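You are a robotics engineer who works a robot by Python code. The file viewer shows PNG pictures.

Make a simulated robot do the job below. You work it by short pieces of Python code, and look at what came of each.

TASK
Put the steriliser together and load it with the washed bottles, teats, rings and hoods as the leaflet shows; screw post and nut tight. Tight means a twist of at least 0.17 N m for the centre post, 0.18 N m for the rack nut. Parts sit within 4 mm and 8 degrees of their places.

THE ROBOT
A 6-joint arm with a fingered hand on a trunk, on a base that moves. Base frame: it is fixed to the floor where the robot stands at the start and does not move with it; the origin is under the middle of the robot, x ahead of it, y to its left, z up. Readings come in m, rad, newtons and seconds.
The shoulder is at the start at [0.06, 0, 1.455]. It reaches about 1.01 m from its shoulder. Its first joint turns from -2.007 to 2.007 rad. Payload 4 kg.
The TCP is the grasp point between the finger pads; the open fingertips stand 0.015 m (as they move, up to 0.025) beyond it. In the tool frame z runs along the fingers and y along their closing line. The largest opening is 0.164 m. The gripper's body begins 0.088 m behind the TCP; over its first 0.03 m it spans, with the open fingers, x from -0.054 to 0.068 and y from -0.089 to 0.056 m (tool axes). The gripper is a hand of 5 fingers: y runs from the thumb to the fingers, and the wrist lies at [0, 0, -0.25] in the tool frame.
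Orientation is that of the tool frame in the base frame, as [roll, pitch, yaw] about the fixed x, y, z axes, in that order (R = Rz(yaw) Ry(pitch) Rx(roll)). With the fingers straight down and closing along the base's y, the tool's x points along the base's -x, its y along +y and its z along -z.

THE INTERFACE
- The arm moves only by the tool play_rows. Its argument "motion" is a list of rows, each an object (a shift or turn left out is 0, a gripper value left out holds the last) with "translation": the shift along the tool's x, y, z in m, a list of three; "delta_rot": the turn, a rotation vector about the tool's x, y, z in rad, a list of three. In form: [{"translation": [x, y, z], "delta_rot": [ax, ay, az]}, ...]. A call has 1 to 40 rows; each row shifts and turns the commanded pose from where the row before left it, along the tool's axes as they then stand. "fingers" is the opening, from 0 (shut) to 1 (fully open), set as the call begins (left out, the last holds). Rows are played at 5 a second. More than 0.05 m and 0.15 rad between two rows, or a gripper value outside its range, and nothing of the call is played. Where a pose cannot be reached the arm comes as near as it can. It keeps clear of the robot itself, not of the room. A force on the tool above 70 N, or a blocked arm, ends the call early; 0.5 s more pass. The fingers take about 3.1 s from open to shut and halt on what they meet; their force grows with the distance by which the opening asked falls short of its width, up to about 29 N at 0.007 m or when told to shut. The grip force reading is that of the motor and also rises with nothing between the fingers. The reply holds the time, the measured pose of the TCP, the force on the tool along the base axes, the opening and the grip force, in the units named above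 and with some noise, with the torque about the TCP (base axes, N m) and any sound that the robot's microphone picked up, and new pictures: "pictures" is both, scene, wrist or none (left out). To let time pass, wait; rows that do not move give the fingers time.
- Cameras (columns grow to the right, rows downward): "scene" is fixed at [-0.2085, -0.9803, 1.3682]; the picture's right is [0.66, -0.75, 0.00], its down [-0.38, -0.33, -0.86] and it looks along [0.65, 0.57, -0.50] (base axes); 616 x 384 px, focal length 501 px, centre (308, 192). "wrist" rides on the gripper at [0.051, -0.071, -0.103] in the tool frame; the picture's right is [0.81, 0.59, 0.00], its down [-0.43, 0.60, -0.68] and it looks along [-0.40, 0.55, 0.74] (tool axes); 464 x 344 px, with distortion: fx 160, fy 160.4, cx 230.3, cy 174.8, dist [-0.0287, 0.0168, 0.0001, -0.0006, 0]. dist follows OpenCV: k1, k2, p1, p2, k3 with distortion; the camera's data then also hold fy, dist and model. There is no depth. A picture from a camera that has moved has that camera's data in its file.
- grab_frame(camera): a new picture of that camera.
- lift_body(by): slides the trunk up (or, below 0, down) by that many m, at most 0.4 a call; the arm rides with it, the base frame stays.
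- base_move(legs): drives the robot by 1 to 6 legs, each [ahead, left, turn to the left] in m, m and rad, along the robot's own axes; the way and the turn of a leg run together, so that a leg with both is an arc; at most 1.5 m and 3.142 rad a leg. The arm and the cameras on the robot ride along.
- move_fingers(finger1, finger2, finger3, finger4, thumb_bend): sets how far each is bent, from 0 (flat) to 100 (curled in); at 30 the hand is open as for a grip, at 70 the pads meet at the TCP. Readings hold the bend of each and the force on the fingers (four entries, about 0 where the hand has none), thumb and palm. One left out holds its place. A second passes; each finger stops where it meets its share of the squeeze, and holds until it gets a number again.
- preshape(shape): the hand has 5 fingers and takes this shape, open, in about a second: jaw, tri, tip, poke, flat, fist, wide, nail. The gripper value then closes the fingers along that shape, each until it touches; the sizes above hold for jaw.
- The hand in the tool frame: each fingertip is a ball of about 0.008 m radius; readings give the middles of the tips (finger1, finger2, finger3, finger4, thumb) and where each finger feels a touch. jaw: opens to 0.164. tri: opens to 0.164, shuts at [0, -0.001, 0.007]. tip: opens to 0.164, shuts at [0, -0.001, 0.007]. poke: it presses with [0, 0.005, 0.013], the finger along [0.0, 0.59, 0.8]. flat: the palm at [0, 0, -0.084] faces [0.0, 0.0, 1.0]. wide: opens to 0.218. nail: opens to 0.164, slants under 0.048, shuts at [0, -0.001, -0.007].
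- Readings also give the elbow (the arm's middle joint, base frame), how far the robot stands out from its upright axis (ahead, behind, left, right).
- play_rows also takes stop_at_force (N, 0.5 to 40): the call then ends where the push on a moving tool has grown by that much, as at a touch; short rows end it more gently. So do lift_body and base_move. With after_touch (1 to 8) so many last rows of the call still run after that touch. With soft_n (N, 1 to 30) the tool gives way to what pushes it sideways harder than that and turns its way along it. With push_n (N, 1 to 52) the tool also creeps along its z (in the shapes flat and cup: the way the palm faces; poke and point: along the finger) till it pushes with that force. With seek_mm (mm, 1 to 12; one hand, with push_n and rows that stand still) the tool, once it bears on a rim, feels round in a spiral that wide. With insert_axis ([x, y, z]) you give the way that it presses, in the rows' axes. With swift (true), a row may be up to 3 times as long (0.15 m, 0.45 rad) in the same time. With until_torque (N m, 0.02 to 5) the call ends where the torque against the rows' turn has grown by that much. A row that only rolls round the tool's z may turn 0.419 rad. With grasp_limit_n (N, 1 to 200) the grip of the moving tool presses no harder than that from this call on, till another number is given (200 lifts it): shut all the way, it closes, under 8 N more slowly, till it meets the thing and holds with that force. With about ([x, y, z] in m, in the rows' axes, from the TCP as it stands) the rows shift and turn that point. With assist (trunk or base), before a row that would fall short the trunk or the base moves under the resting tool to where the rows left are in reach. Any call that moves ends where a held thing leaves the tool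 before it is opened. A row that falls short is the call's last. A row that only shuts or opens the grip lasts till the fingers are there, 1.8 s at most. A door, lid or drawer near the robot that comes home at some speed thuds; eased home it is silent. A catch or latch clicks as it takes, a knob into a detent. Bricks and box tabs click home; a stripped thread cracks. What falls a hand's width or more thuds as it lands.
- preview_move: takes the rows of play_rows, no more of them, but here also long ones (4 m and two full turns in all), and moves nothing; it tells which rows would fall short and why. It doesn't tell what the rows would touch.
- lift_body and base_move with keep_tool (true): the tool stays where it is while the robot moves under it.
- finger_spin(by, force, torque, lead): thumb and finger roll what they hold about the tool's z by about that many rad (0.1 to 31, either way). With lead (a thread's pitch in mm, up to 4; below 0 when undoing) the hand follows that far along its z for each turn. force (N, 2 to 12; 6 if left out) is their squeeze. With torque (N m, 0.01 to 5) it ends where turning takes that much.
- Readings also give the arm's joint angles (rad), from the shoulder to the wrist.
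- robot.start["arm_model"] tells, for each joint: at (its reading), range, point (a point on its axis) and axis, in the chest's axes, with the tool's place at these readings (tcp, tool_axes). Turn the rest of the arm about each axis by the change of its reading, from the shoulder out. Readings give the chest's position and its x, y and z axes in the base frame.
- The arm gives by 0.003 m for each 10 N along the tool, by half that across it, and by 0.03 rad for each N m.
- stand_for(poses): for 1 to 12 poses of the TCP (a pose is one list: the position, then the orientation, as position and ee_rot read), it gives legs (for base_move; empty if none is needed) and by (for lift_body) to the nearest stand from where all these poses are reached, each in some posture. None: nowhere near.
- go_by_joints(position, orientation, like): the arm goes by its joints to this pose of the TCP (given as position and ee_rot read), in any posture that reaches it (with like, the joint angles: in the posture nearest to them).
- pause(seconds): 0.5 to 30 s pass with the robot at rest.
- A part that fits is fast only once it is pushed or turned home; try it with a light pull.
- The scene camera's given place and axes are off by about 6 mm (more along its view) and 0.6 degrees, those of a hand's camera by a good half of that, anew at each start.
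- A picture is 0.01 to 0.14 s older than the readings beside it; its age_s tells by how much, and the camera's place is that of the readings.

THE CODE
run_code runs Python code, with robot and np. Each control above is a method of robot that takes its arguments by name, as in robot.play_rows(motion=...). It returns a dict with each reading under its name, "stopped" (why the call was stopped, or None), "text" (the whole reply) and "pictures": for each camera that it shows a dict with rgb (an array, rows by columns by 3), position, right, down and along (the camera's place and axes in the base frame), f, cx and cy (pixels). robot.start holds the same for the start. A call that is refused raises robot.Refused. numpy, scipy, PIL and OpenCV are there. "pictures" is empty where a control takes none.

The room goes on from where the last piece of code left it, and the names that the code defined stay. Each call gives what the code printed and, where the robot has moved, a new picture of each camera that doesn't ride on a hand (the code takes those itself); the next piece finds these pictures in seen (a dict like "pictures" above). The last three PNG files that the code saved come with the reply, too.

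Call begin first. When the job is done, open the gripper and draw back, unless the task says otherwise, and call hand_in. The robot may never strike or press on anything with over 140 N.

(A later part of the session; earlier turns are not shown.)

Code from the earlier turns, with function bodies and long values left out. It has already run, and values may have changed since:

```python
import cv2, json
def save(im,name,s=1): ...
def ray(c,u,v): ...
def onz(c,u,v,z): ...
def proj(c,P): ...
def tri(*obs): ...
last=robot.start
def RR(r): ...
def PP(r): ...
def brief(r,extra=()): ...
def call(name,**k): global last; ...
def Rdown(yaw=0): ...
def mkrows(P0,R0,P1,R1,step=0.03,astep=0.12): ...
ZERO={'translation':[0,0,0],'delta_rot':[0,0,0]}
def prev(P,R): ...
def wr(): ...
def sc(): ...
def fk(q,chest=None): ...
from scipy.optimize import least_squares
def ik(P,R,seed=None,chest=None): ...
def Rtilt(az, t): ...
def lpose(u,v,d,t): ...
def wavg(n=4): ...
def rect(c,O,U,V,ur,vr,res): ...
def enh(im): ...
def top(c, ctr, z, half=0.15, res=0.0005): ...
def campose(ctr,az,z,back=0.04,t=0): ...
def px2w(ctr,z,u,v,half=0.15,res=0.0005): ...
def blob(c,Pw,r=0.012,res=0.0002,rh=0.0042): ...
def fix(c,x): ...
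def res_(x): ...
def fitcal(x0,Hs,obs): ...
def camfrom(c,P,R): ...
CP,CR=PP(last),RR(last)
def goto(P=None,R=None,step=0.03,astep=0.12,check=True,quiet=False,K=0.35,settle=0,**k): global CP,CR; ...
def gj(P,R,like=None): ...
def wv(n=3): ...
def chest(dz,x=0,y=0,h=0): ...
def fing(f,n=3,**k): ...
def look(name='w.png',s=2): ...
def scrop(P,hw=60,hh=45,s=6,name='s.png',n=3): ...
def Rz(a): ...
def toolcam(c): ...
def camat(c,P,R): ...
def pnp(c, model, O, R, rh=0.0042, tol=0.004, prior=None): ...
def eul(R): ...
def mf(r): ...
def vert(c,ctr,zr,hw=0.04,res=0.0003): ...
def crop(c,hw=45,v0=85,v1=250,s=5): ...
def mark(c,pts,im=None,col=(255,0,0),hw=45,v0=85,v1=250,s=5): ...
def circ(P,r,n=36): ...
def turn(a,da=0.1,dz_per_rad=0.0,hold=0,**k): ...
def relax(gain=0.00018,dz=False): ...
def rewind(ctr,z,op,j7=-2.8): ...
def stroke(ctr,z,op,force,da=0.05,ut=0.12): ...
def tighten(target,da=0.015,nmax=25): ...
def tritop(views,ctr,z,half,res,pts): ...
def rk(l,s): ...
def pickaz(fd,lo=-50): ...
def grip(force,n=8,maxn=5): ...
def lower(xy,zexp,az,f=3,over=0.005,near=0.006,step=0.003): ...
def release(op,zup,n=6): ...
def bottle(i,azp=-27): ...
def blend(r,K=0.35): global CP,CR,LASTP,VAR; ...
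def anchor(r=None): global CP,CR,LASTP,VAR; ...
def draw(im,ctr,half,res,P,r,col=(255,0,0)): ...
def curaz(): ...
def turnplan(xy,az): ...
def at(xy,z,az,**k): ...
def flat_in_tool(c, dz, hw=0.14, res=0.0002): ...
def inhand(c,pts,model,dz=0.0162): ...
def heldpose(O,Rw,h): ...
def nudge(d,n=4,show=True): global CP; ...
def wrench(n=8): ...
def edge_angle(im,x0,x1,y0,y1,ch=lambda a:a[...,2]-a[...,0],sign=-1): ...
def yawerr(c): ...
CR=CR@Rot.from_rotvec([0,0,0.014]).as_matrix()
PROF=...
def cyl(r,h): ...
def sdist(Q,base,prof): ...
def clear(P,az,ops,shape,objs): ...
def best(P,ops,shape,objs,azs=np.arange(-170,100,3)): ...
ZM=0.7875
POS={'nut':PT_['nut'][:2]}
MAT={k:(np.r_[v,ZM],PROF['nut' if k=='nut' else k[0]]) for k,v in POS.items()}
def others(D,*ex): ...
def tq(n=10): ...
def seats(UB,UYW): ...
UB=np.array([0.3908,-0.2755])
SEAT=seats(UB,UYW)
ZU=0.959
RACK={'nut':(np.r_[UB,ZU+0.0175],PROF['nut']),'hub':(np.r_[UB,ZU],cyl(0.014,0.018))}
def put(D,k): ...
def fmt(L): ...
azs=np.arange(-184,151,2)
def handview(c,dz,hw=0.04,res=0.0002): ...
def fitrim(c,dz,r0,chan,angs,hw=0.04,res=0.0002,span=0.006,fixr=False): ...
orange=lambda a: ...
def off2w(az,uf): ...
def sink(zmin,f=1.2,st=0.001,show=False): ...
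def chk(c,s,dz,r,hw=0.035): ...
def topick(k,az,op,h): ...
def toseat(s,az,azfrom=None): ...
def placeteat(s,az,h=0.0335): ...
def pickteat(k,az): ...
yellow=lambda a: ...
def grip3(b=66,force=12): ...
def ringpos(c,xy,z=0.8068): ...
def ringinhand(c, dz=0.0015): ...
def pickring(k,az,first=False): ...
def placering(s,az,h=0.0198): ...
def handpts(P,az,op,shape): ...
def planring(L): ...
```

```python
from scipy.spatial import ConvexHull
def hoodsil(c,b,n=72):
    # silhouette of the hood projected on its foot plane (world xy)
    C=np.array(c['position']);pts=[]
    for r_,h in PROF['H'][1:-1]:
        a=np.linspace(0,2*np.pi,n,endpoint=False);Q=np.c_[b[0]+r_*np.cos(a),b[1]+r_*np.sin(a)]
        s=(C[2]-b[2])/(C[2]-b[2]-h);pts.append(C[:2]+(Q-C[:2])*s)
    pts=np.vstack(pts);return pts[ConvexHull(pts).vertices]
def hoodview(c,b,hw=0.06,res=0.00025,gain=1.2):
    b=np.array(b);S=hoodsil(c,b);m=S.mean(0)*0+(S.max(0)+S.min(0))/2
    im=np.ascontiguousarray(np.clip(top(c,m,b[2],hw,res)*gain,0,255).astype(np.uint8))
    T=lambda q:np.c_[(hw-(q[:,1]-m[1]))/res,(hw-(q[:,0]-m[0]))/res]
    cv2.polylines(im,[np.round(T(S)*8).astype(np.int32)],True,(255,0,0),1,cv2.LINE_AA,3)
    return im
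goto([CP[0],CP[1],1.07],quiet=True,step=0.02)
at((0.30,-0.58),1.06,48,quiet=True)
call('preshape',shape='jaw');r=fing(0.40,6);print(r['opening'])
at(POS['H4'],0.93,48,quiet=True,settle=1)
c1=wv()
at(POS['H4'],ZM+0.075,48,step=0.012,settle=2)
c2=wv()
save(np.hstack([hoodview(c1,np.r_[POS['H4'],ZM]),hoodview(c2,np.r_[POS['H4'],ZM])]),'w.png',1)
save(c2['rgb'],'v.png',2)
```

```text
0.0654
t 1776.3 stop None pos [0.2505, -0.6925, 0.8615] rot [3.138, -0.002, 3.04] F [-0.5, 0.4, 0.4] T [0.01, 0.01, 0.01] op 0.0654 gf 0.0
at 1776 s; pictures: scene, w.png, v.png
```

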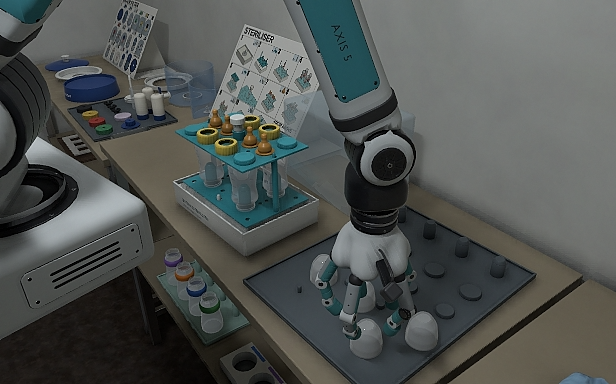

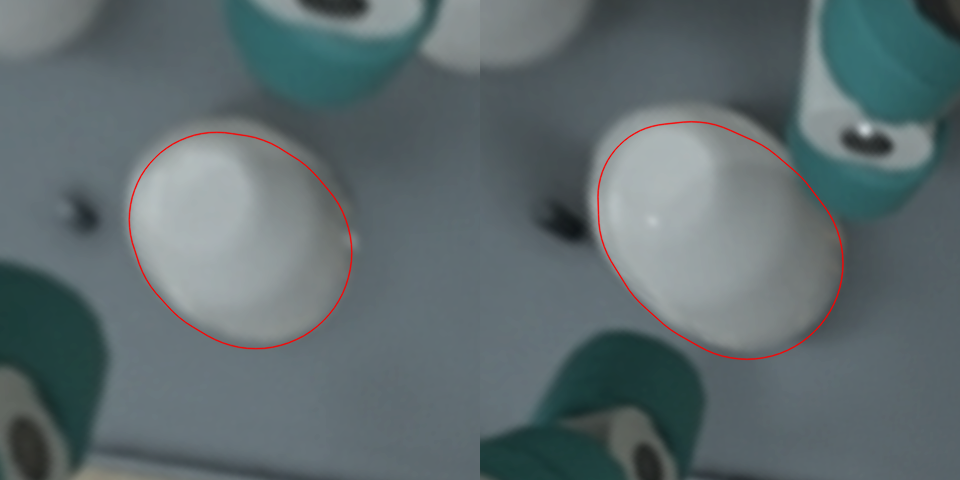

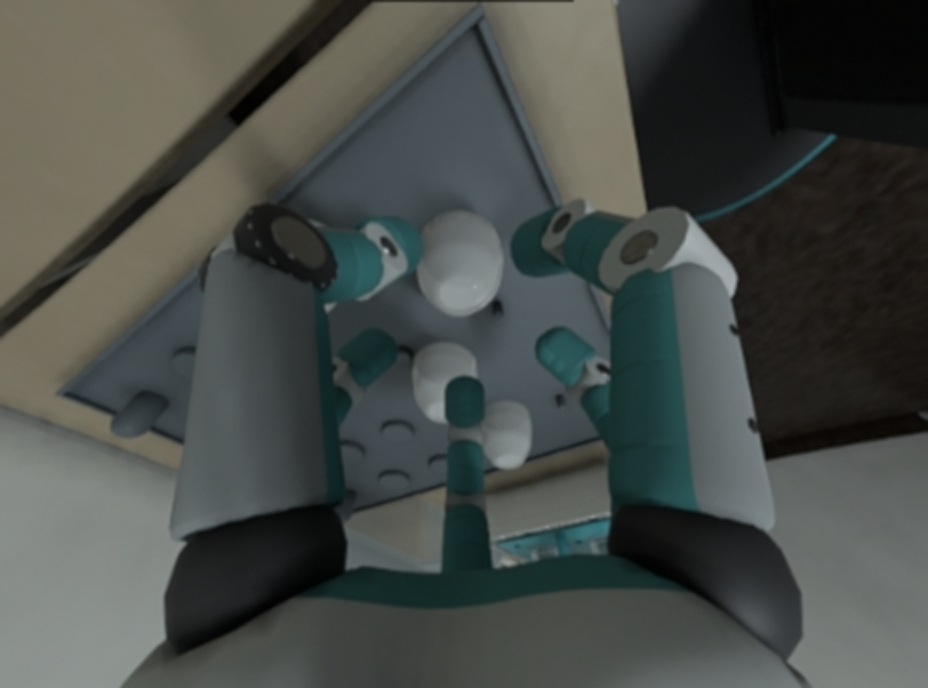

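```python
POS['H4']=np.array([0.251,-0.694]);az=48
fing(0.365,3)
at(POS['H4'],ZM+0.045,az,step=0.003,stop_at_force=2.5,settle=1,quiet=True)
at(POS['H4'],ZM+0.023,az,step=0.002,stop_at_force=2.5,settle=2);print(last['finger forces'],last['opening'])
a=wv()
r=grip(10);print(r['bend'],r['fingertips'],r['touch'])
b=wv()
def hv(c,h=0.023):
    P=PP(last);return hoodview(c,np.r_[P[:2],P[2]-h])
ia,ib=hv(a),hv(b)
assert 0.040<r['opening']<0.052
r=goto(CP+[0,0,0.03],step=0.003,stop_at_force=3,settle=2)
ic=hv(wv())
save(np.hstack([ia,ib,ic]),'w.png');scrop(PP(last),45,35,11)
```

```text
t 1782.5 stop None pos [0.2515, -0.6938, 0.8086] rot [3.138, -0.002, 3.04] F [0.6, -0.1, 0.1] T [-0.01, -0.01, 0.02] op 0.0594 gf 0.0
[0.1, 0.0, 0.1, 0.0, 0.0, 0.0] 0.0594
t 1784.9 stop None pos [0.2516, -0.6939, 0.8089] rot [3.14, -0.002, 3.04] F [0.1, -0.4, 0.4] T [0.0, 0.0, -0.01] op 0.0409 gf 10.1 finger forces:[7.5, 10.2, 7.6, 8.9, 9.5, 0.1]
[60.0, 60.0, 60.0, 61.0, 61.0] [[0.0262, -0.0091, 0.0055], [0.0169, 0.0238, 0.0069], [-0.017, 0.0248, 0.0061], [-0.0258, -0.0102, 0.0054], [-0.0006, -0.0269, 0.006]] [[0.022, -0.0066, 0.0074], [0.0153, 0.0202, 0.0073], [-0.0136, 0.0191, 0.0069], [-0.0219, -0.0059, 0.0071], [-0.0002, -0.0208, 0.0072]]
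t 1787.7 stop None pos [0.2515, -0.6937, 0.8389] rot [3.14, -0.002, 3.04] F [0.4, -0.4, 0.2] T [0.04, -0.01, -0.01] op 0.0414 gf 10.1
at 1788 s; pictures: scene, w.png, s.png
```

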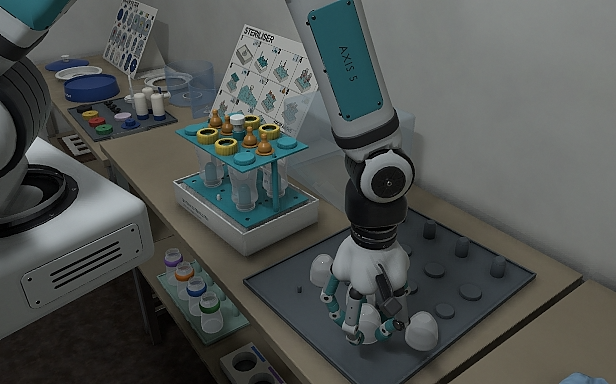

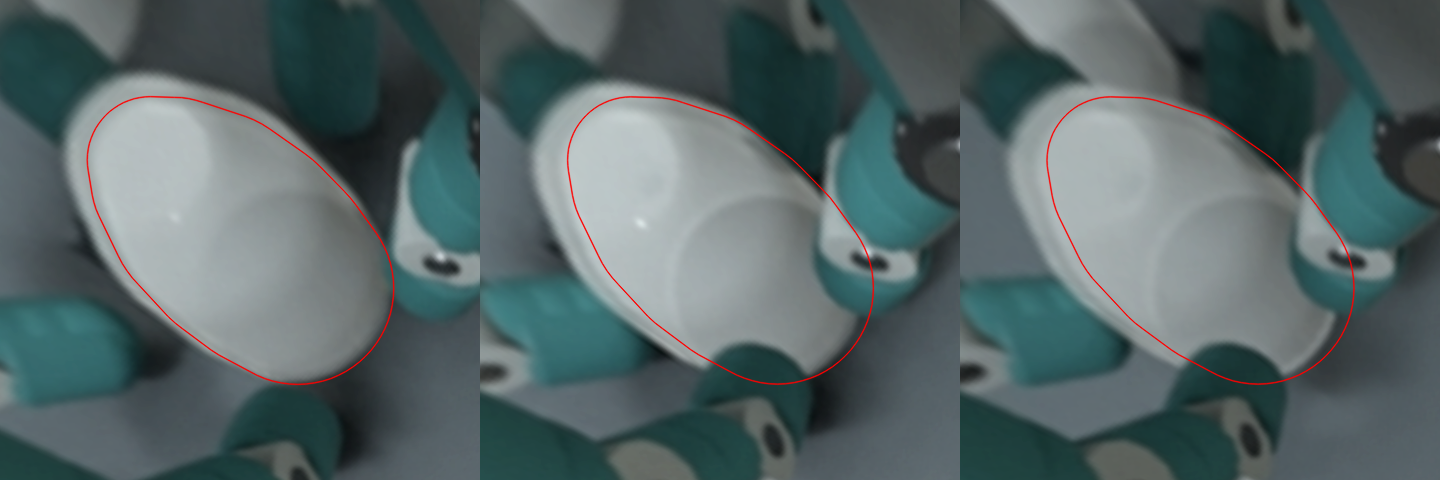

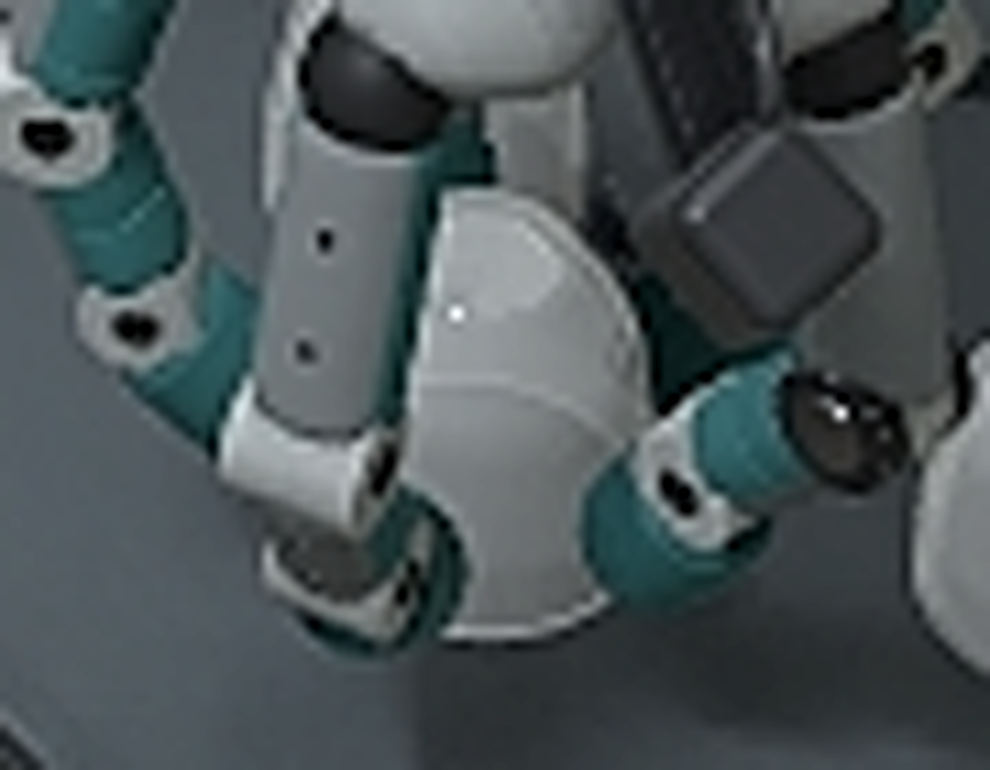

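```python
def tipfit(n=6):
    T=np.mean([call('play_rows',motion=[ZERO])['fingertips'] for i in range(n)],0)
    o=least_squares(lambda x:np.linalg.norm(T[:,:2]-x[:2],axis=1)-x[2],[0,0,0.028],x_scale=0.001)
    print('tipfit',o.x*1000,o.fun*1000);return o.x[:2]
def hoverhood(s,az):
    goto([CP[0],CP[1],0.90],step=0.01,quiet=True)
    goto([CP[0],CP[1],1.07],step=0.02,quiet=True)
    at((0.34,-0.58),1.07,az,quiet=True,step=0.02,astep=0.1)
    at(SEAT[s],1.07,az,quiet=True,step=0.02,settle=2)
    o=tipfit();xy=SEAT[s]-(CR@np.r_[o,0])[:2]
    at(xy,1.04,az,quiet=True,step=0.005,settle=2)
    at(xy,ZU+0.022+0.013,az,step=0.002,settle=2,stop_at_force=2.5);at(xy,ZU+0.022+0.012,az,settle=1,quiet=True)
    return xy
s=('H',1,-1);az=12
xy=hoverhood(s,az)
c=wv();ia=hoodview(c,np.r_[SEAT[s],PP(last)[2]-0.0213])
r=sink(ZU+0.0213,f=1.0)
c=wv();ib=hoodview(c,np.r_[SEAT[s],ZU])
save(np.hstack([ia,ib]),'w.png');scrop(np.r_[UB,0.98],75,45,8)
```

```text
tipfit [ 0.5563  2.6549 28.1907] [ 0.0297 -0.108   0.1478 -0.1391  0.0697]
t 1808.2 stop None pos [0.4497, -0.1985, 0.9951] rot [-3.137, 0.003, 2.41] F [0.2, -0.3, 0.1] T [0.01, 0.01, 0.03] op 0.0409 gf 9.7
sunk [0.4498, -0.1989, 0.9819] [ 0.4489 -0.1981  0.98  ] dF [0.28 1.47 1.99] [6.6, 13.5, 8.4, 9.1, 8.3, 0.0]
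at 1822 s; pictures: scene, w.png, s.png
```

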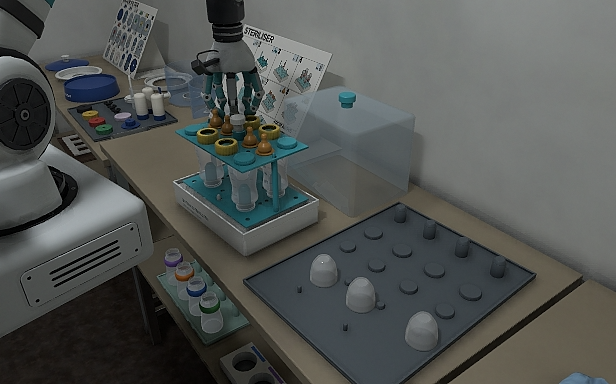

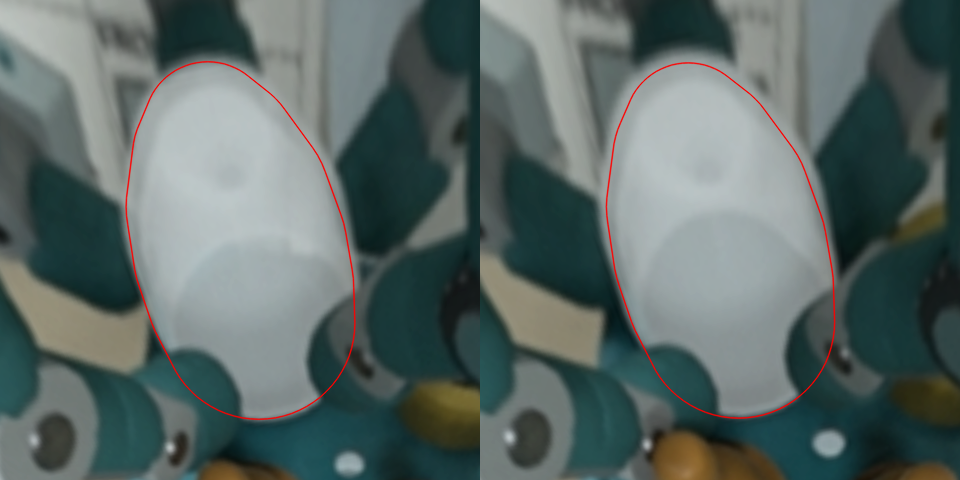

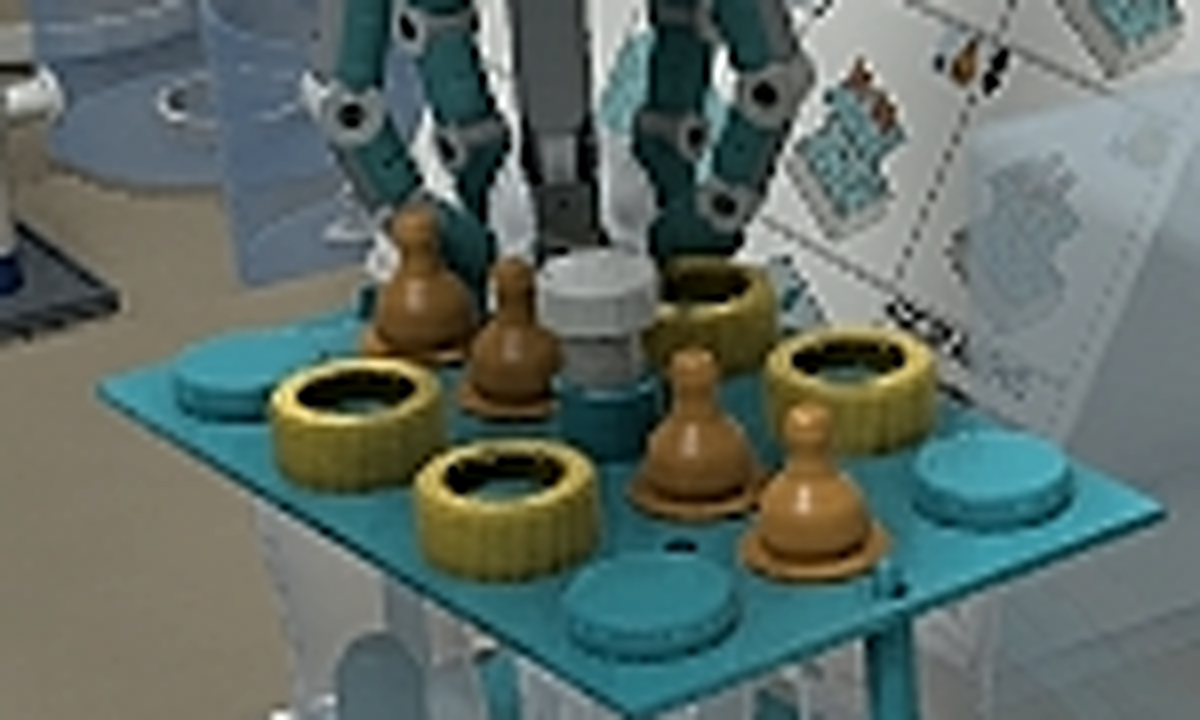

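```python
def relhood(s):
    r=fing(0.315,6);print(r['opening'],r['finger forces'],r['bend'],r['wrist_force'])
    if max(r['finger forces'])>0.6:
        r=fing(0.335,4);print(r['opening'],r['finger forces'],r['bend'],r['wrist_force'])
    goto([CP[0],CP[1],1.005],step=0.002,stop_at_force=2.5,quiet=True)
    goto([CP[0],CP[1],1.045],step=0.005,stop_at_force=2.5,settle=2,quiet=True);put(RACK,s)
    return hoodview(wv(),np.r_[SEAT[s],ZU])
ia=relhood(s)
goto([CP[0],CP[1],1.07],step=0.02,quiet=True,settle=1)
ib=hoodview(wv(),np.r_[SEAT[s],ZU])
save(np.hstack([ia,ib]),'w.png');scrop(np.r_[UB,0.98],75,45,8)
```

```text
0.0517 [0.4, 0.0, 0.1, 0.1, 0.0, 0.1] [58.0, 57.0, 57.0, 58.0, 57.0] [0.6, 0.5, -0.3]
at 1831 s; pictures: scene, w.png, s.png
```

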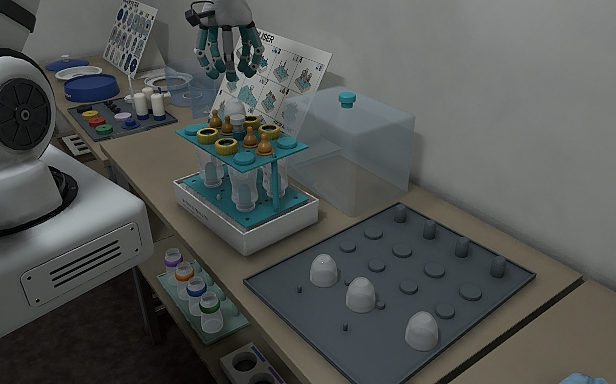

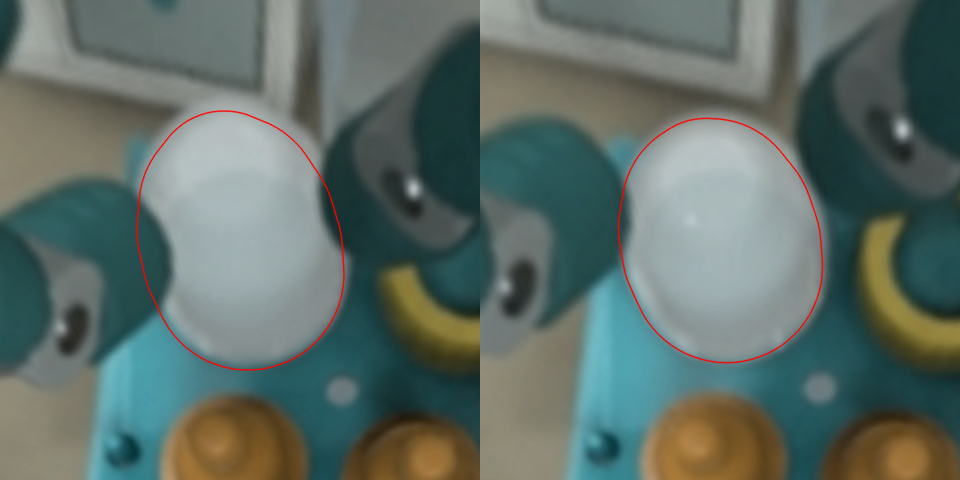

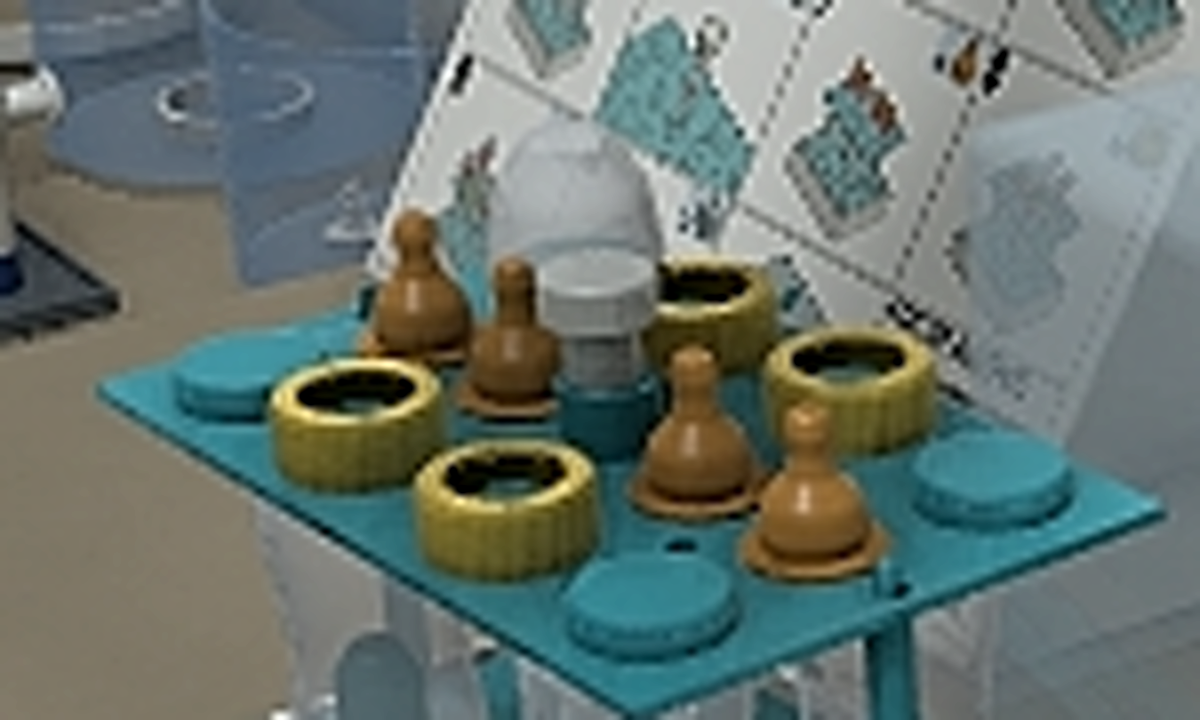

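```python
MAT.pop('H4',None)
PROF['H']=[(0,0),(0.024,0),(0.0238,0.012),(0.0228,0.022),(0.0205,0.032),(0.016,0.041),(0.011,0.047),(0,0.047)]
def tohood(k,az):
    goto([CP[0],CP[1],1.07],quiet=True,step=0.02)
    at((0.34,-0.58),1.06,az,quiet=True,step=0.02,astep=0.1);fing(0.365,3)
    at(POS[k],0.92,az,quiet=True,settle=1)
    c1=wv()
    at(POS[k],ZM+0.07,az,step=0.012,settle=2,quiet=True)
    c2=wv()
    return np.hstack([hoodview(c1,np.r_[POS[k],ZM]),hoodview(c2,np.r_[POS[k],ZM])])
save(tohood('H3',22),'w.png')
```

```text
at 1841 s; pictures: scene, w.png
```

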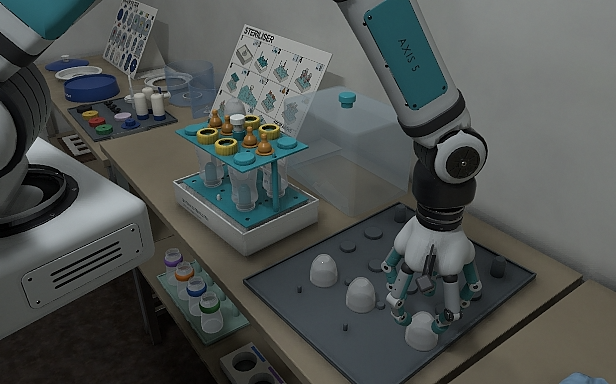

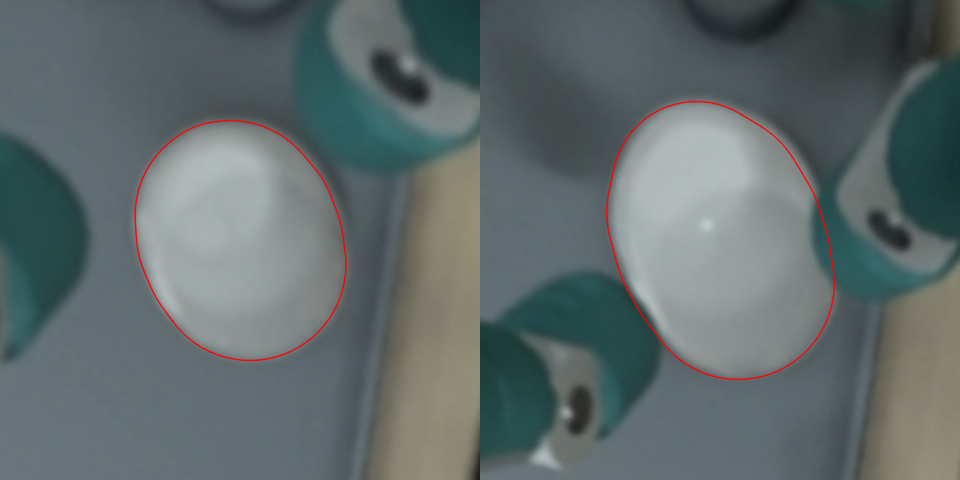

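```python
def griphood(k,az):
    at(POS[k],ZM+0.045,az,step=0.003,stop_at_force=2.5,settle=1,quiet=True)
    at(POS[k],ZM+0.023,az,step=0.002,stop_at_force=2.5,settle=2);print(last['finger forces'],last['opening'])
    h=np.mean([call('play_rows',motion=[ZERO])['position'][2] for i in range(4)])-ZM
    r=grip(10);print(h,r['bend'])
    assert 0.038<r['opening']<0.050
    r=goto(CP+[0,0,0.03],step=0.003,stop_at_force=3,settle=2)
    o=tipfit(3);P=PP(last)+CR@np.r_[o,0]
    MAT.pop(k,None)
    return h,hoodview(wv(),P-[0,0,h])
def hoverhood(s,az,h):
    goto([CP[0],CP[1],0.90],step=0.01,quiet=True)
    goto([CP[0],CP[1],1.07],step=0.02,quiet=True)
    at((0.34,-0.58),1.07,az,quiet=True,step=0.02,astep=0.1)
    at(SEAT[s],1.07,az,quiet=True,step=0.02,settle=2)
    o=tipfit();assert np.linalg.norm(o)<0.004 and last['opening']>0.037
    xy=SEAT[s]-(CR@np.r_[o,0])[:2]
    at(xy,1.04,az,quiet=True,step=0.005,settle=2)
    at(xy,ZU+h+0.013,az,step=0.002,settle=2,stop_at_force=2.5);at(xy,ZU+h+0.012,az,settle=1,quiet=True)
    r=sink(ZU+h+0.0005,f=1.0)
    return CP[2]<ZU+h+0.0025
h,ia=griphood('H3',22)
s=('H',-1,-1);az=46
ok=hoverhood(s,az,h);print(ok)
ib=hoodview(wv(),np.r_[SEAT[s],ZU])
ims=[ia,ib]
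if ok: ims.append(relhood(s))
save(np.hstack(ims),'w.png');scrop(np.r_[UB,0.98],75,45,8)
```

```text
t 1846.0 stop None pos [0.3188, -0.7473, 0.8109] rot [3.138, -0.001, 2.581] F [-0.1, -0.2, -0.3] T [0.02, -0.02, 0.02] op 0.0608 gf 0.1
[0.0, 0.0, 0.0, 0.1, 0.0, 0.1] 0.0608
t 1849.6 stop None pos [0.3188, -0.7473, 0.811] rot [3.138, -0.001, 2.581] F [1.1, 0.0, -0.3] T [0.01, -0.03, 0.01] op 0.0432 gf 10.4 finger forces:[8.5, 7.7, 9.8, 9.0, 8.8, 0.0]
0.023399999999999976 [60.0, 61.0, 61.0, 60.0, 59.0]
t 1852.4 stop None pos [0.3187, -0.7483, 0.8401] rot [3.138, -0.001, 2.581] F [0.1, 0.2, -0.2] T [-0.01, 0.02, -0.01] op 0.0424 gf 10.0
tipfit [ 0.6119 -1.4858 28.2065] [-0.0256  0.2404 -0.364   0.3307 -0.1815]
tipfit [ 0.7632 -1.2808 27.7723] [ 0.1151 -0.0323 -0.0726  0.1391 -0.1493]
t 1871.9 stop None pos [0.4302, -0.3661, 0.9958] rot [-3.139, -0.001, 3.002] F [-0.5, -0.4, 0.4] T [-0.01, 0.02, 0.02] op 0.043 gf 10.5
sunk [0.4305, -0.3665, 0.981] [ 0.4306 -0.3665  0.9825] dF [-0.29  0.07  0.11] [9.3, 6.7, 12.2, 9.3, 9.4, 0.0]
True
0.051 [0.0, 0.0, 0.0, 0.0, 0.0, 0.1] [57.0, 58.0, 58.0, 57.0, 57.0] [-0.7, 0.1, 0.1]
at 1892 s; pictures: scene, w.png, s.png
```

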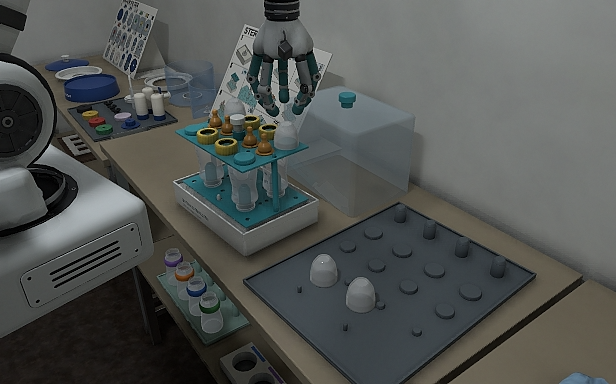

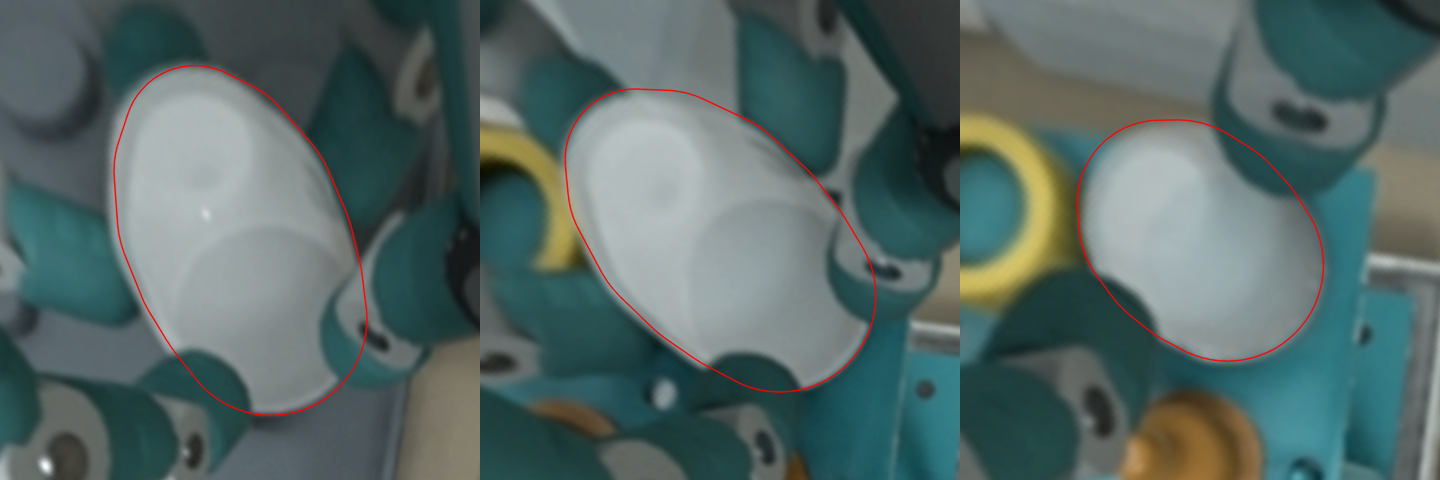

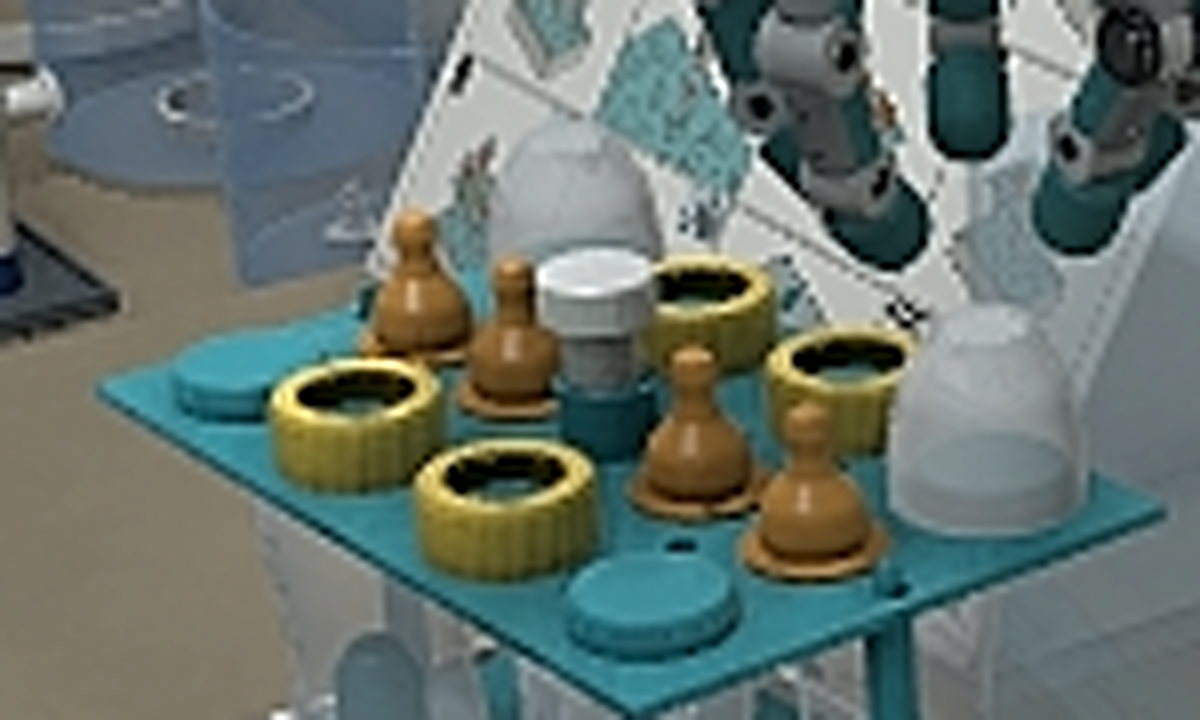

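```python
save(tohood('H2',42),'w.png')
for s in (('H',1,1),('H',-1,1)):
    print(s,fmt(best(np.r_[SEAT[s],ZU+0.023],(0.043,0.052),'jaw',others(RACK,s),azs)))
```

```text
('H', 1, 1) [(-134, 2.8, ('To', 1)), (-62, 2.8, ('To', 1)), (10, 2.8, ('To', 1)), (82, 2.8, ('To', 1)), (150, 0.0, ('To', 1))]
('H', -1, 1) [(-168, 2.9, ('R', -1, 1)), (-96, 2.9, ('R', -1, 1)), (-24, 2.9, ('R', -1, 1)), (48, 2.9, ('R', -1, 1)), (120, 2.9, ('R', -1, 1))]
at 1901 s; pictures: scene, w.png
```

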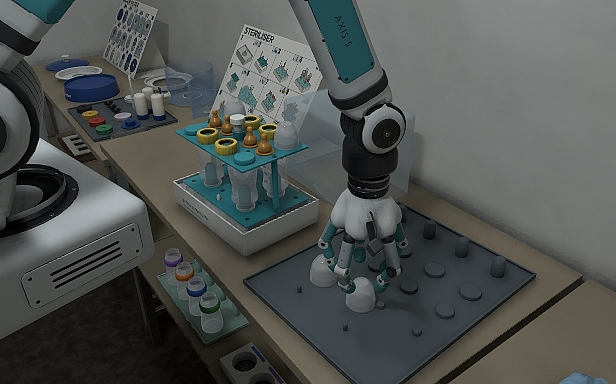

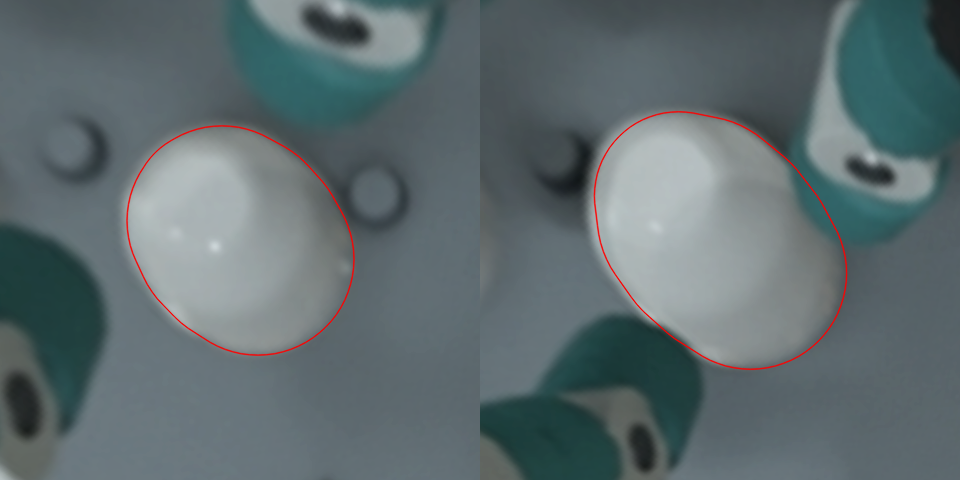

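```python
POS['H2']=POS['H2']+[0,0.0005]
h,ia=griphood('H2',42)
s=('H',1,1);az=10
ok=hoverhood(s,az,h);print(ok)
ib=hoodview(wv(),np.r_[SEAT[s],ZU])
ims=[ia,ib]
if ok: ims.append(relhood(s))
save(np.hstack(ims),'w.png');scrop(np.r_[UB,0.98],75,45,8)
```

```text
t 1906.1 stop None pos [0.3221, -0.6312, 0.8097] rot [3.139, 0.0, 2.932] F [-0.2, 0.7, 0.1] T [0.01, 0.01, -0.01] op 0.0594 gf 0.0
[0.0, 0.0, 0.0, 0.1, 0.0, 0.0] 0.0594
t 1909.7 stop None pos [0.322, -0.6312, 0.8099] rot [3.139, 0.0, 2.93] F [-0.5, 0.3, 0.4] T [0.03, -0.01, 0.0] op 0.0403 gf 9.9 finger forces:[10.2, 9.1, 9.7, 10.1, 8.5, 0.0]
0.02222499999999994 [60.0, 60.0, 60.0, 60.0, 60.0]
t 1912.5 stop None pos [0.3227, -0.6324, 0.8397] rot [3.139, 0.0, 2.932] F [-0.6, 0.3, -0.4] T [-0.02, -0.04, -0.04] op 0.0403 gf 10.3
tipfit [ 0.2077  0.5458 28.3697] [ 0.4495 -0.5901  0.5185 -0.2554 -0.1223]
tipfit [ 0.1387  0.9818 28.2692] [-0.2622  0.0154  0.2301 -0.3983  0.4149]
t 1932.5 stop None pos [0.3514, -0.1847, 0.9925] rot [-3.139, 0.003, 2.376] F [0.7, 0.3, -0.6] T [-0.01, -0.02, 0.01] op 0.0402 gf 9.9
sunk [0.351, -0.1852, 0.9868] [ 0.3514 -0.1846  0.9861] dF [1.17 0.82 1.79] [11.0, 10.0, 12.4, 9.1, 8.2, 0.0]
False
at 1941 s; pictures: scene, w.png, s.png
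```

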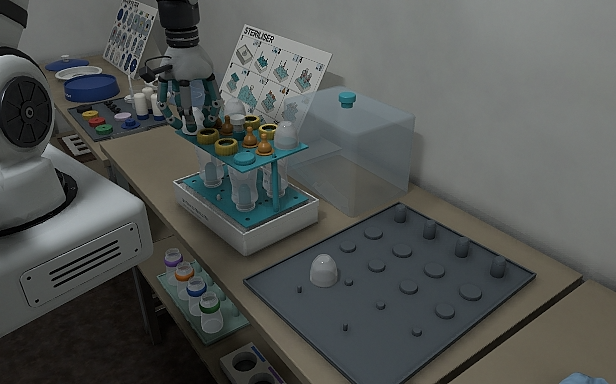

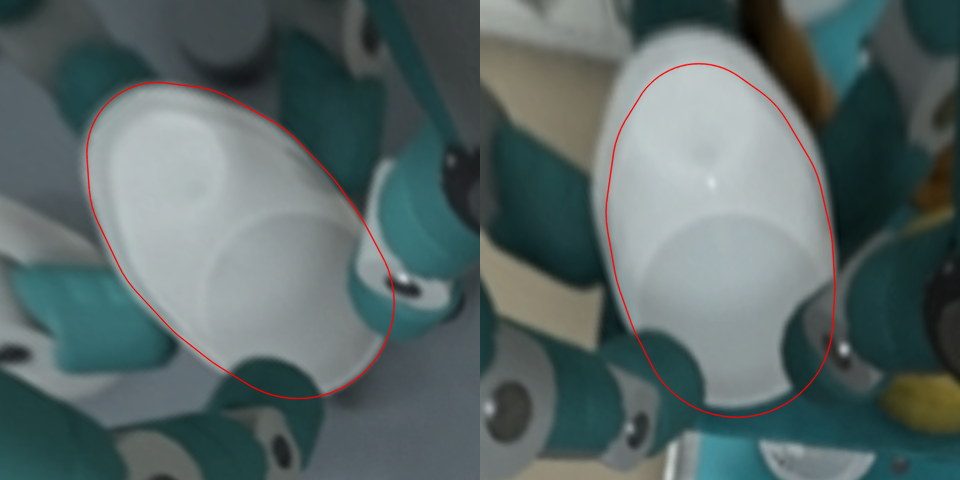

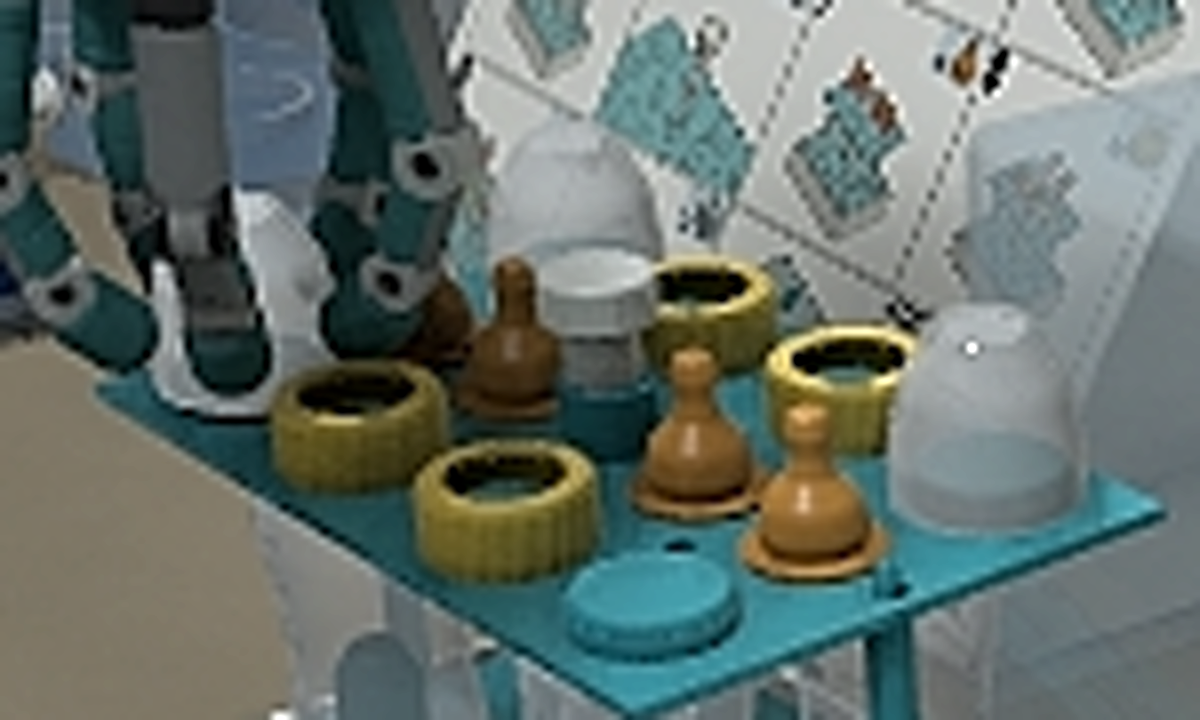

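```python
r=nudge([0.0009,0.0006,0.001],4,True)
r=sink(ZU+h+0.0005,f=1.0)
ok=CP[2]<ZU+h+0.0025;print(ok)
ib=hoodview(wv(),np.r_[SEAT[s],ZU])
ims=[ib]
if ok: ims.append(relhood(s))
save(np.hstack(ims),'w.png');scrop(np.r_[UB,0.98],75,45,8)
```

```text
[0.3525, -0.184, 0.988] F [-0.16, -0.1, -0.19] T [0.0, -0.02, -0.01] None
sunk [0.3521, -0.1847, 0.9818] [ 0.3523 -0.184   0.9811] dF [-0.04  0.36 -0.32] [11.0, 9.7, 11.2, 9.6, 8.6, 0.0]
True
0.0519 [0.1, 0.1, 0.1, 0.0, 0.0, 0.0] [57.0, 57.0, 57.0, 58.0, 57.0] [-0.1, -0.7, -0.5]
at 1956 s; pictures: scene, w.png, s.png
```

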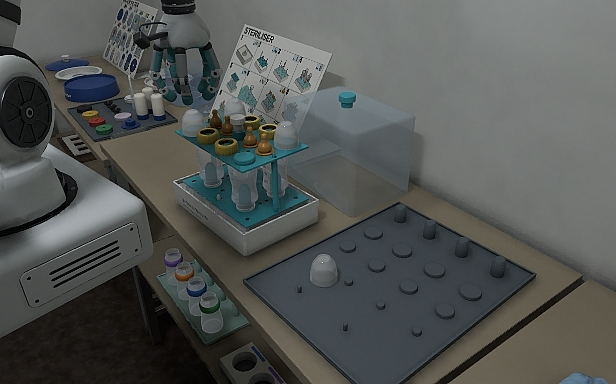

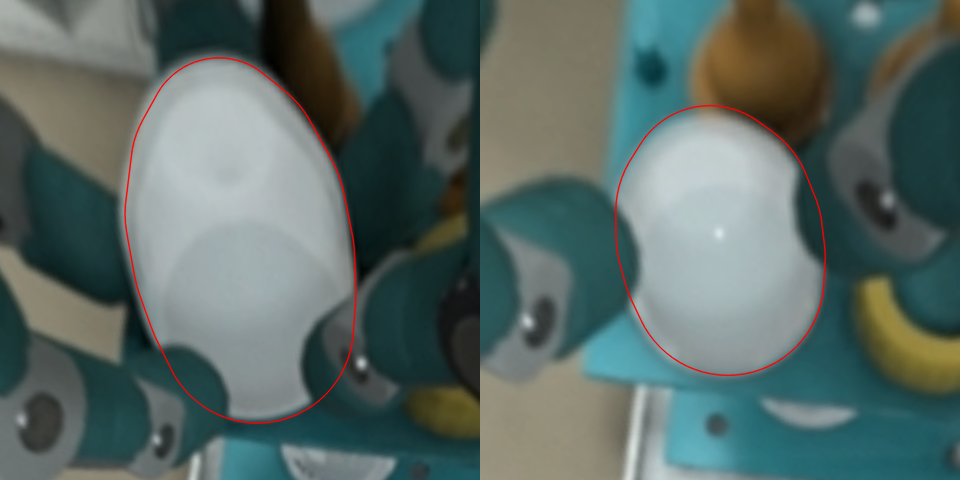

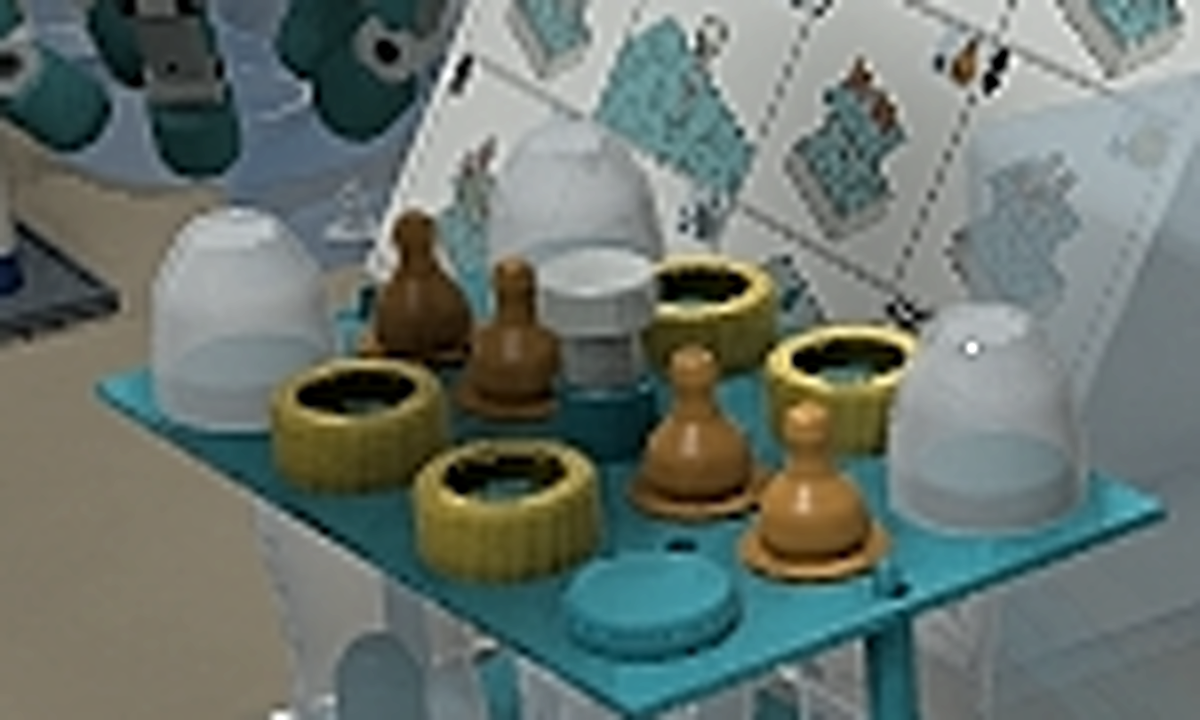

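```python
save(tohood('H1',26),'w.png')
```

```text
at 1966 s; pictures: scene, w.png
```

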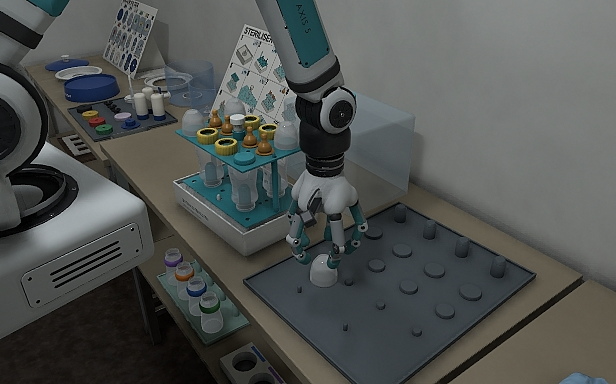

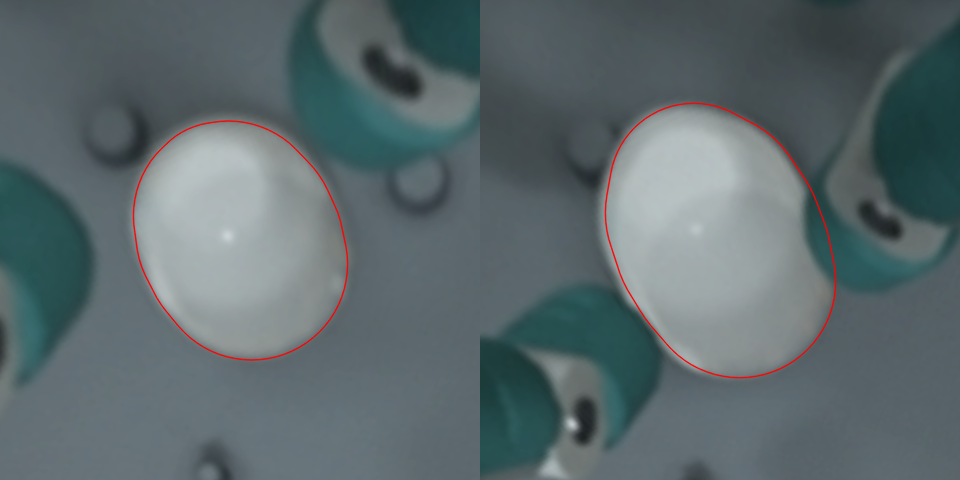

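```python
h,ia=griphood('H1',26)
s=('H',-1,1);az=48
ok=hoverhood(s,az,h);print(ok)
ib=hoodview(wv(),np.r_[SEAT[s],ZU])
ims=[ia,ib]
if ok: ims.append(relhood(s))
save(np.hstack(ims),'w.png');scrop(np.r_[UB,0.98],75,45,8)
```

```text
t 1971.3 stop None pos [0.3303, -0.5458, 0.8113] rot [3.138, -0.001, 2.655] F [0.3, 0.3, -0.1] T [0.0, 0.0, -0.01] op 0.0594 gf 0.0
[0.0, 0.0, 0.0, 0.0, 0.0, 0.0] 0.0594
t 1974.9 stop None pos [0.3303, -0.5458, 0.8113] rot [3.138, -0.001, 2.655] F [-0.1, -0.2, 0.6] T [0.04, 0.0, 0.02] op 0.0413 gf 9.9 finger forces:[9.6, 7.9, 8.5, 8.8, 8.2, 0.1]
0.023800000000000043 [60.0, 60.0, 60.0, 60.0, 60.0]
t 1977.7 stop None pos [0.3287, -0.5479, 0.8403] rot [3.138, -0.001, 2.655] F [-0.1, 0.6, -0.1] T [-0.01, -0.01, 0.01] op 0.0413 gf 10.6
tipfit [-0.8095  0.4057 28.1739] [-0.3938  0.0795  0.2447 -0.4735  0.5432]
tipfit [-0.5418  0.0032 28.0691] [-0.1369 -0.0201  0.1655 -0.2478  0.2393]
t 1995.9 stop None pos [0.3307, -0.3557, 0.9954] rot [-3.14, 0.001, 3.038] F [0.6, -0.4, -0.4] T [0.02, 0.0, 0.03] op 0.0415 gf 9.7
sunk [0.3297, -0.3547, 0.9871] [ 0.3307 -0.3553  0.9866] dF [-0.24 -1.4   1.36] [11.5, 7.7, 9.1, 9.5, 9.6, 0.0]
False
at 2005 s; pictures: scene, w.png, s.png
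```

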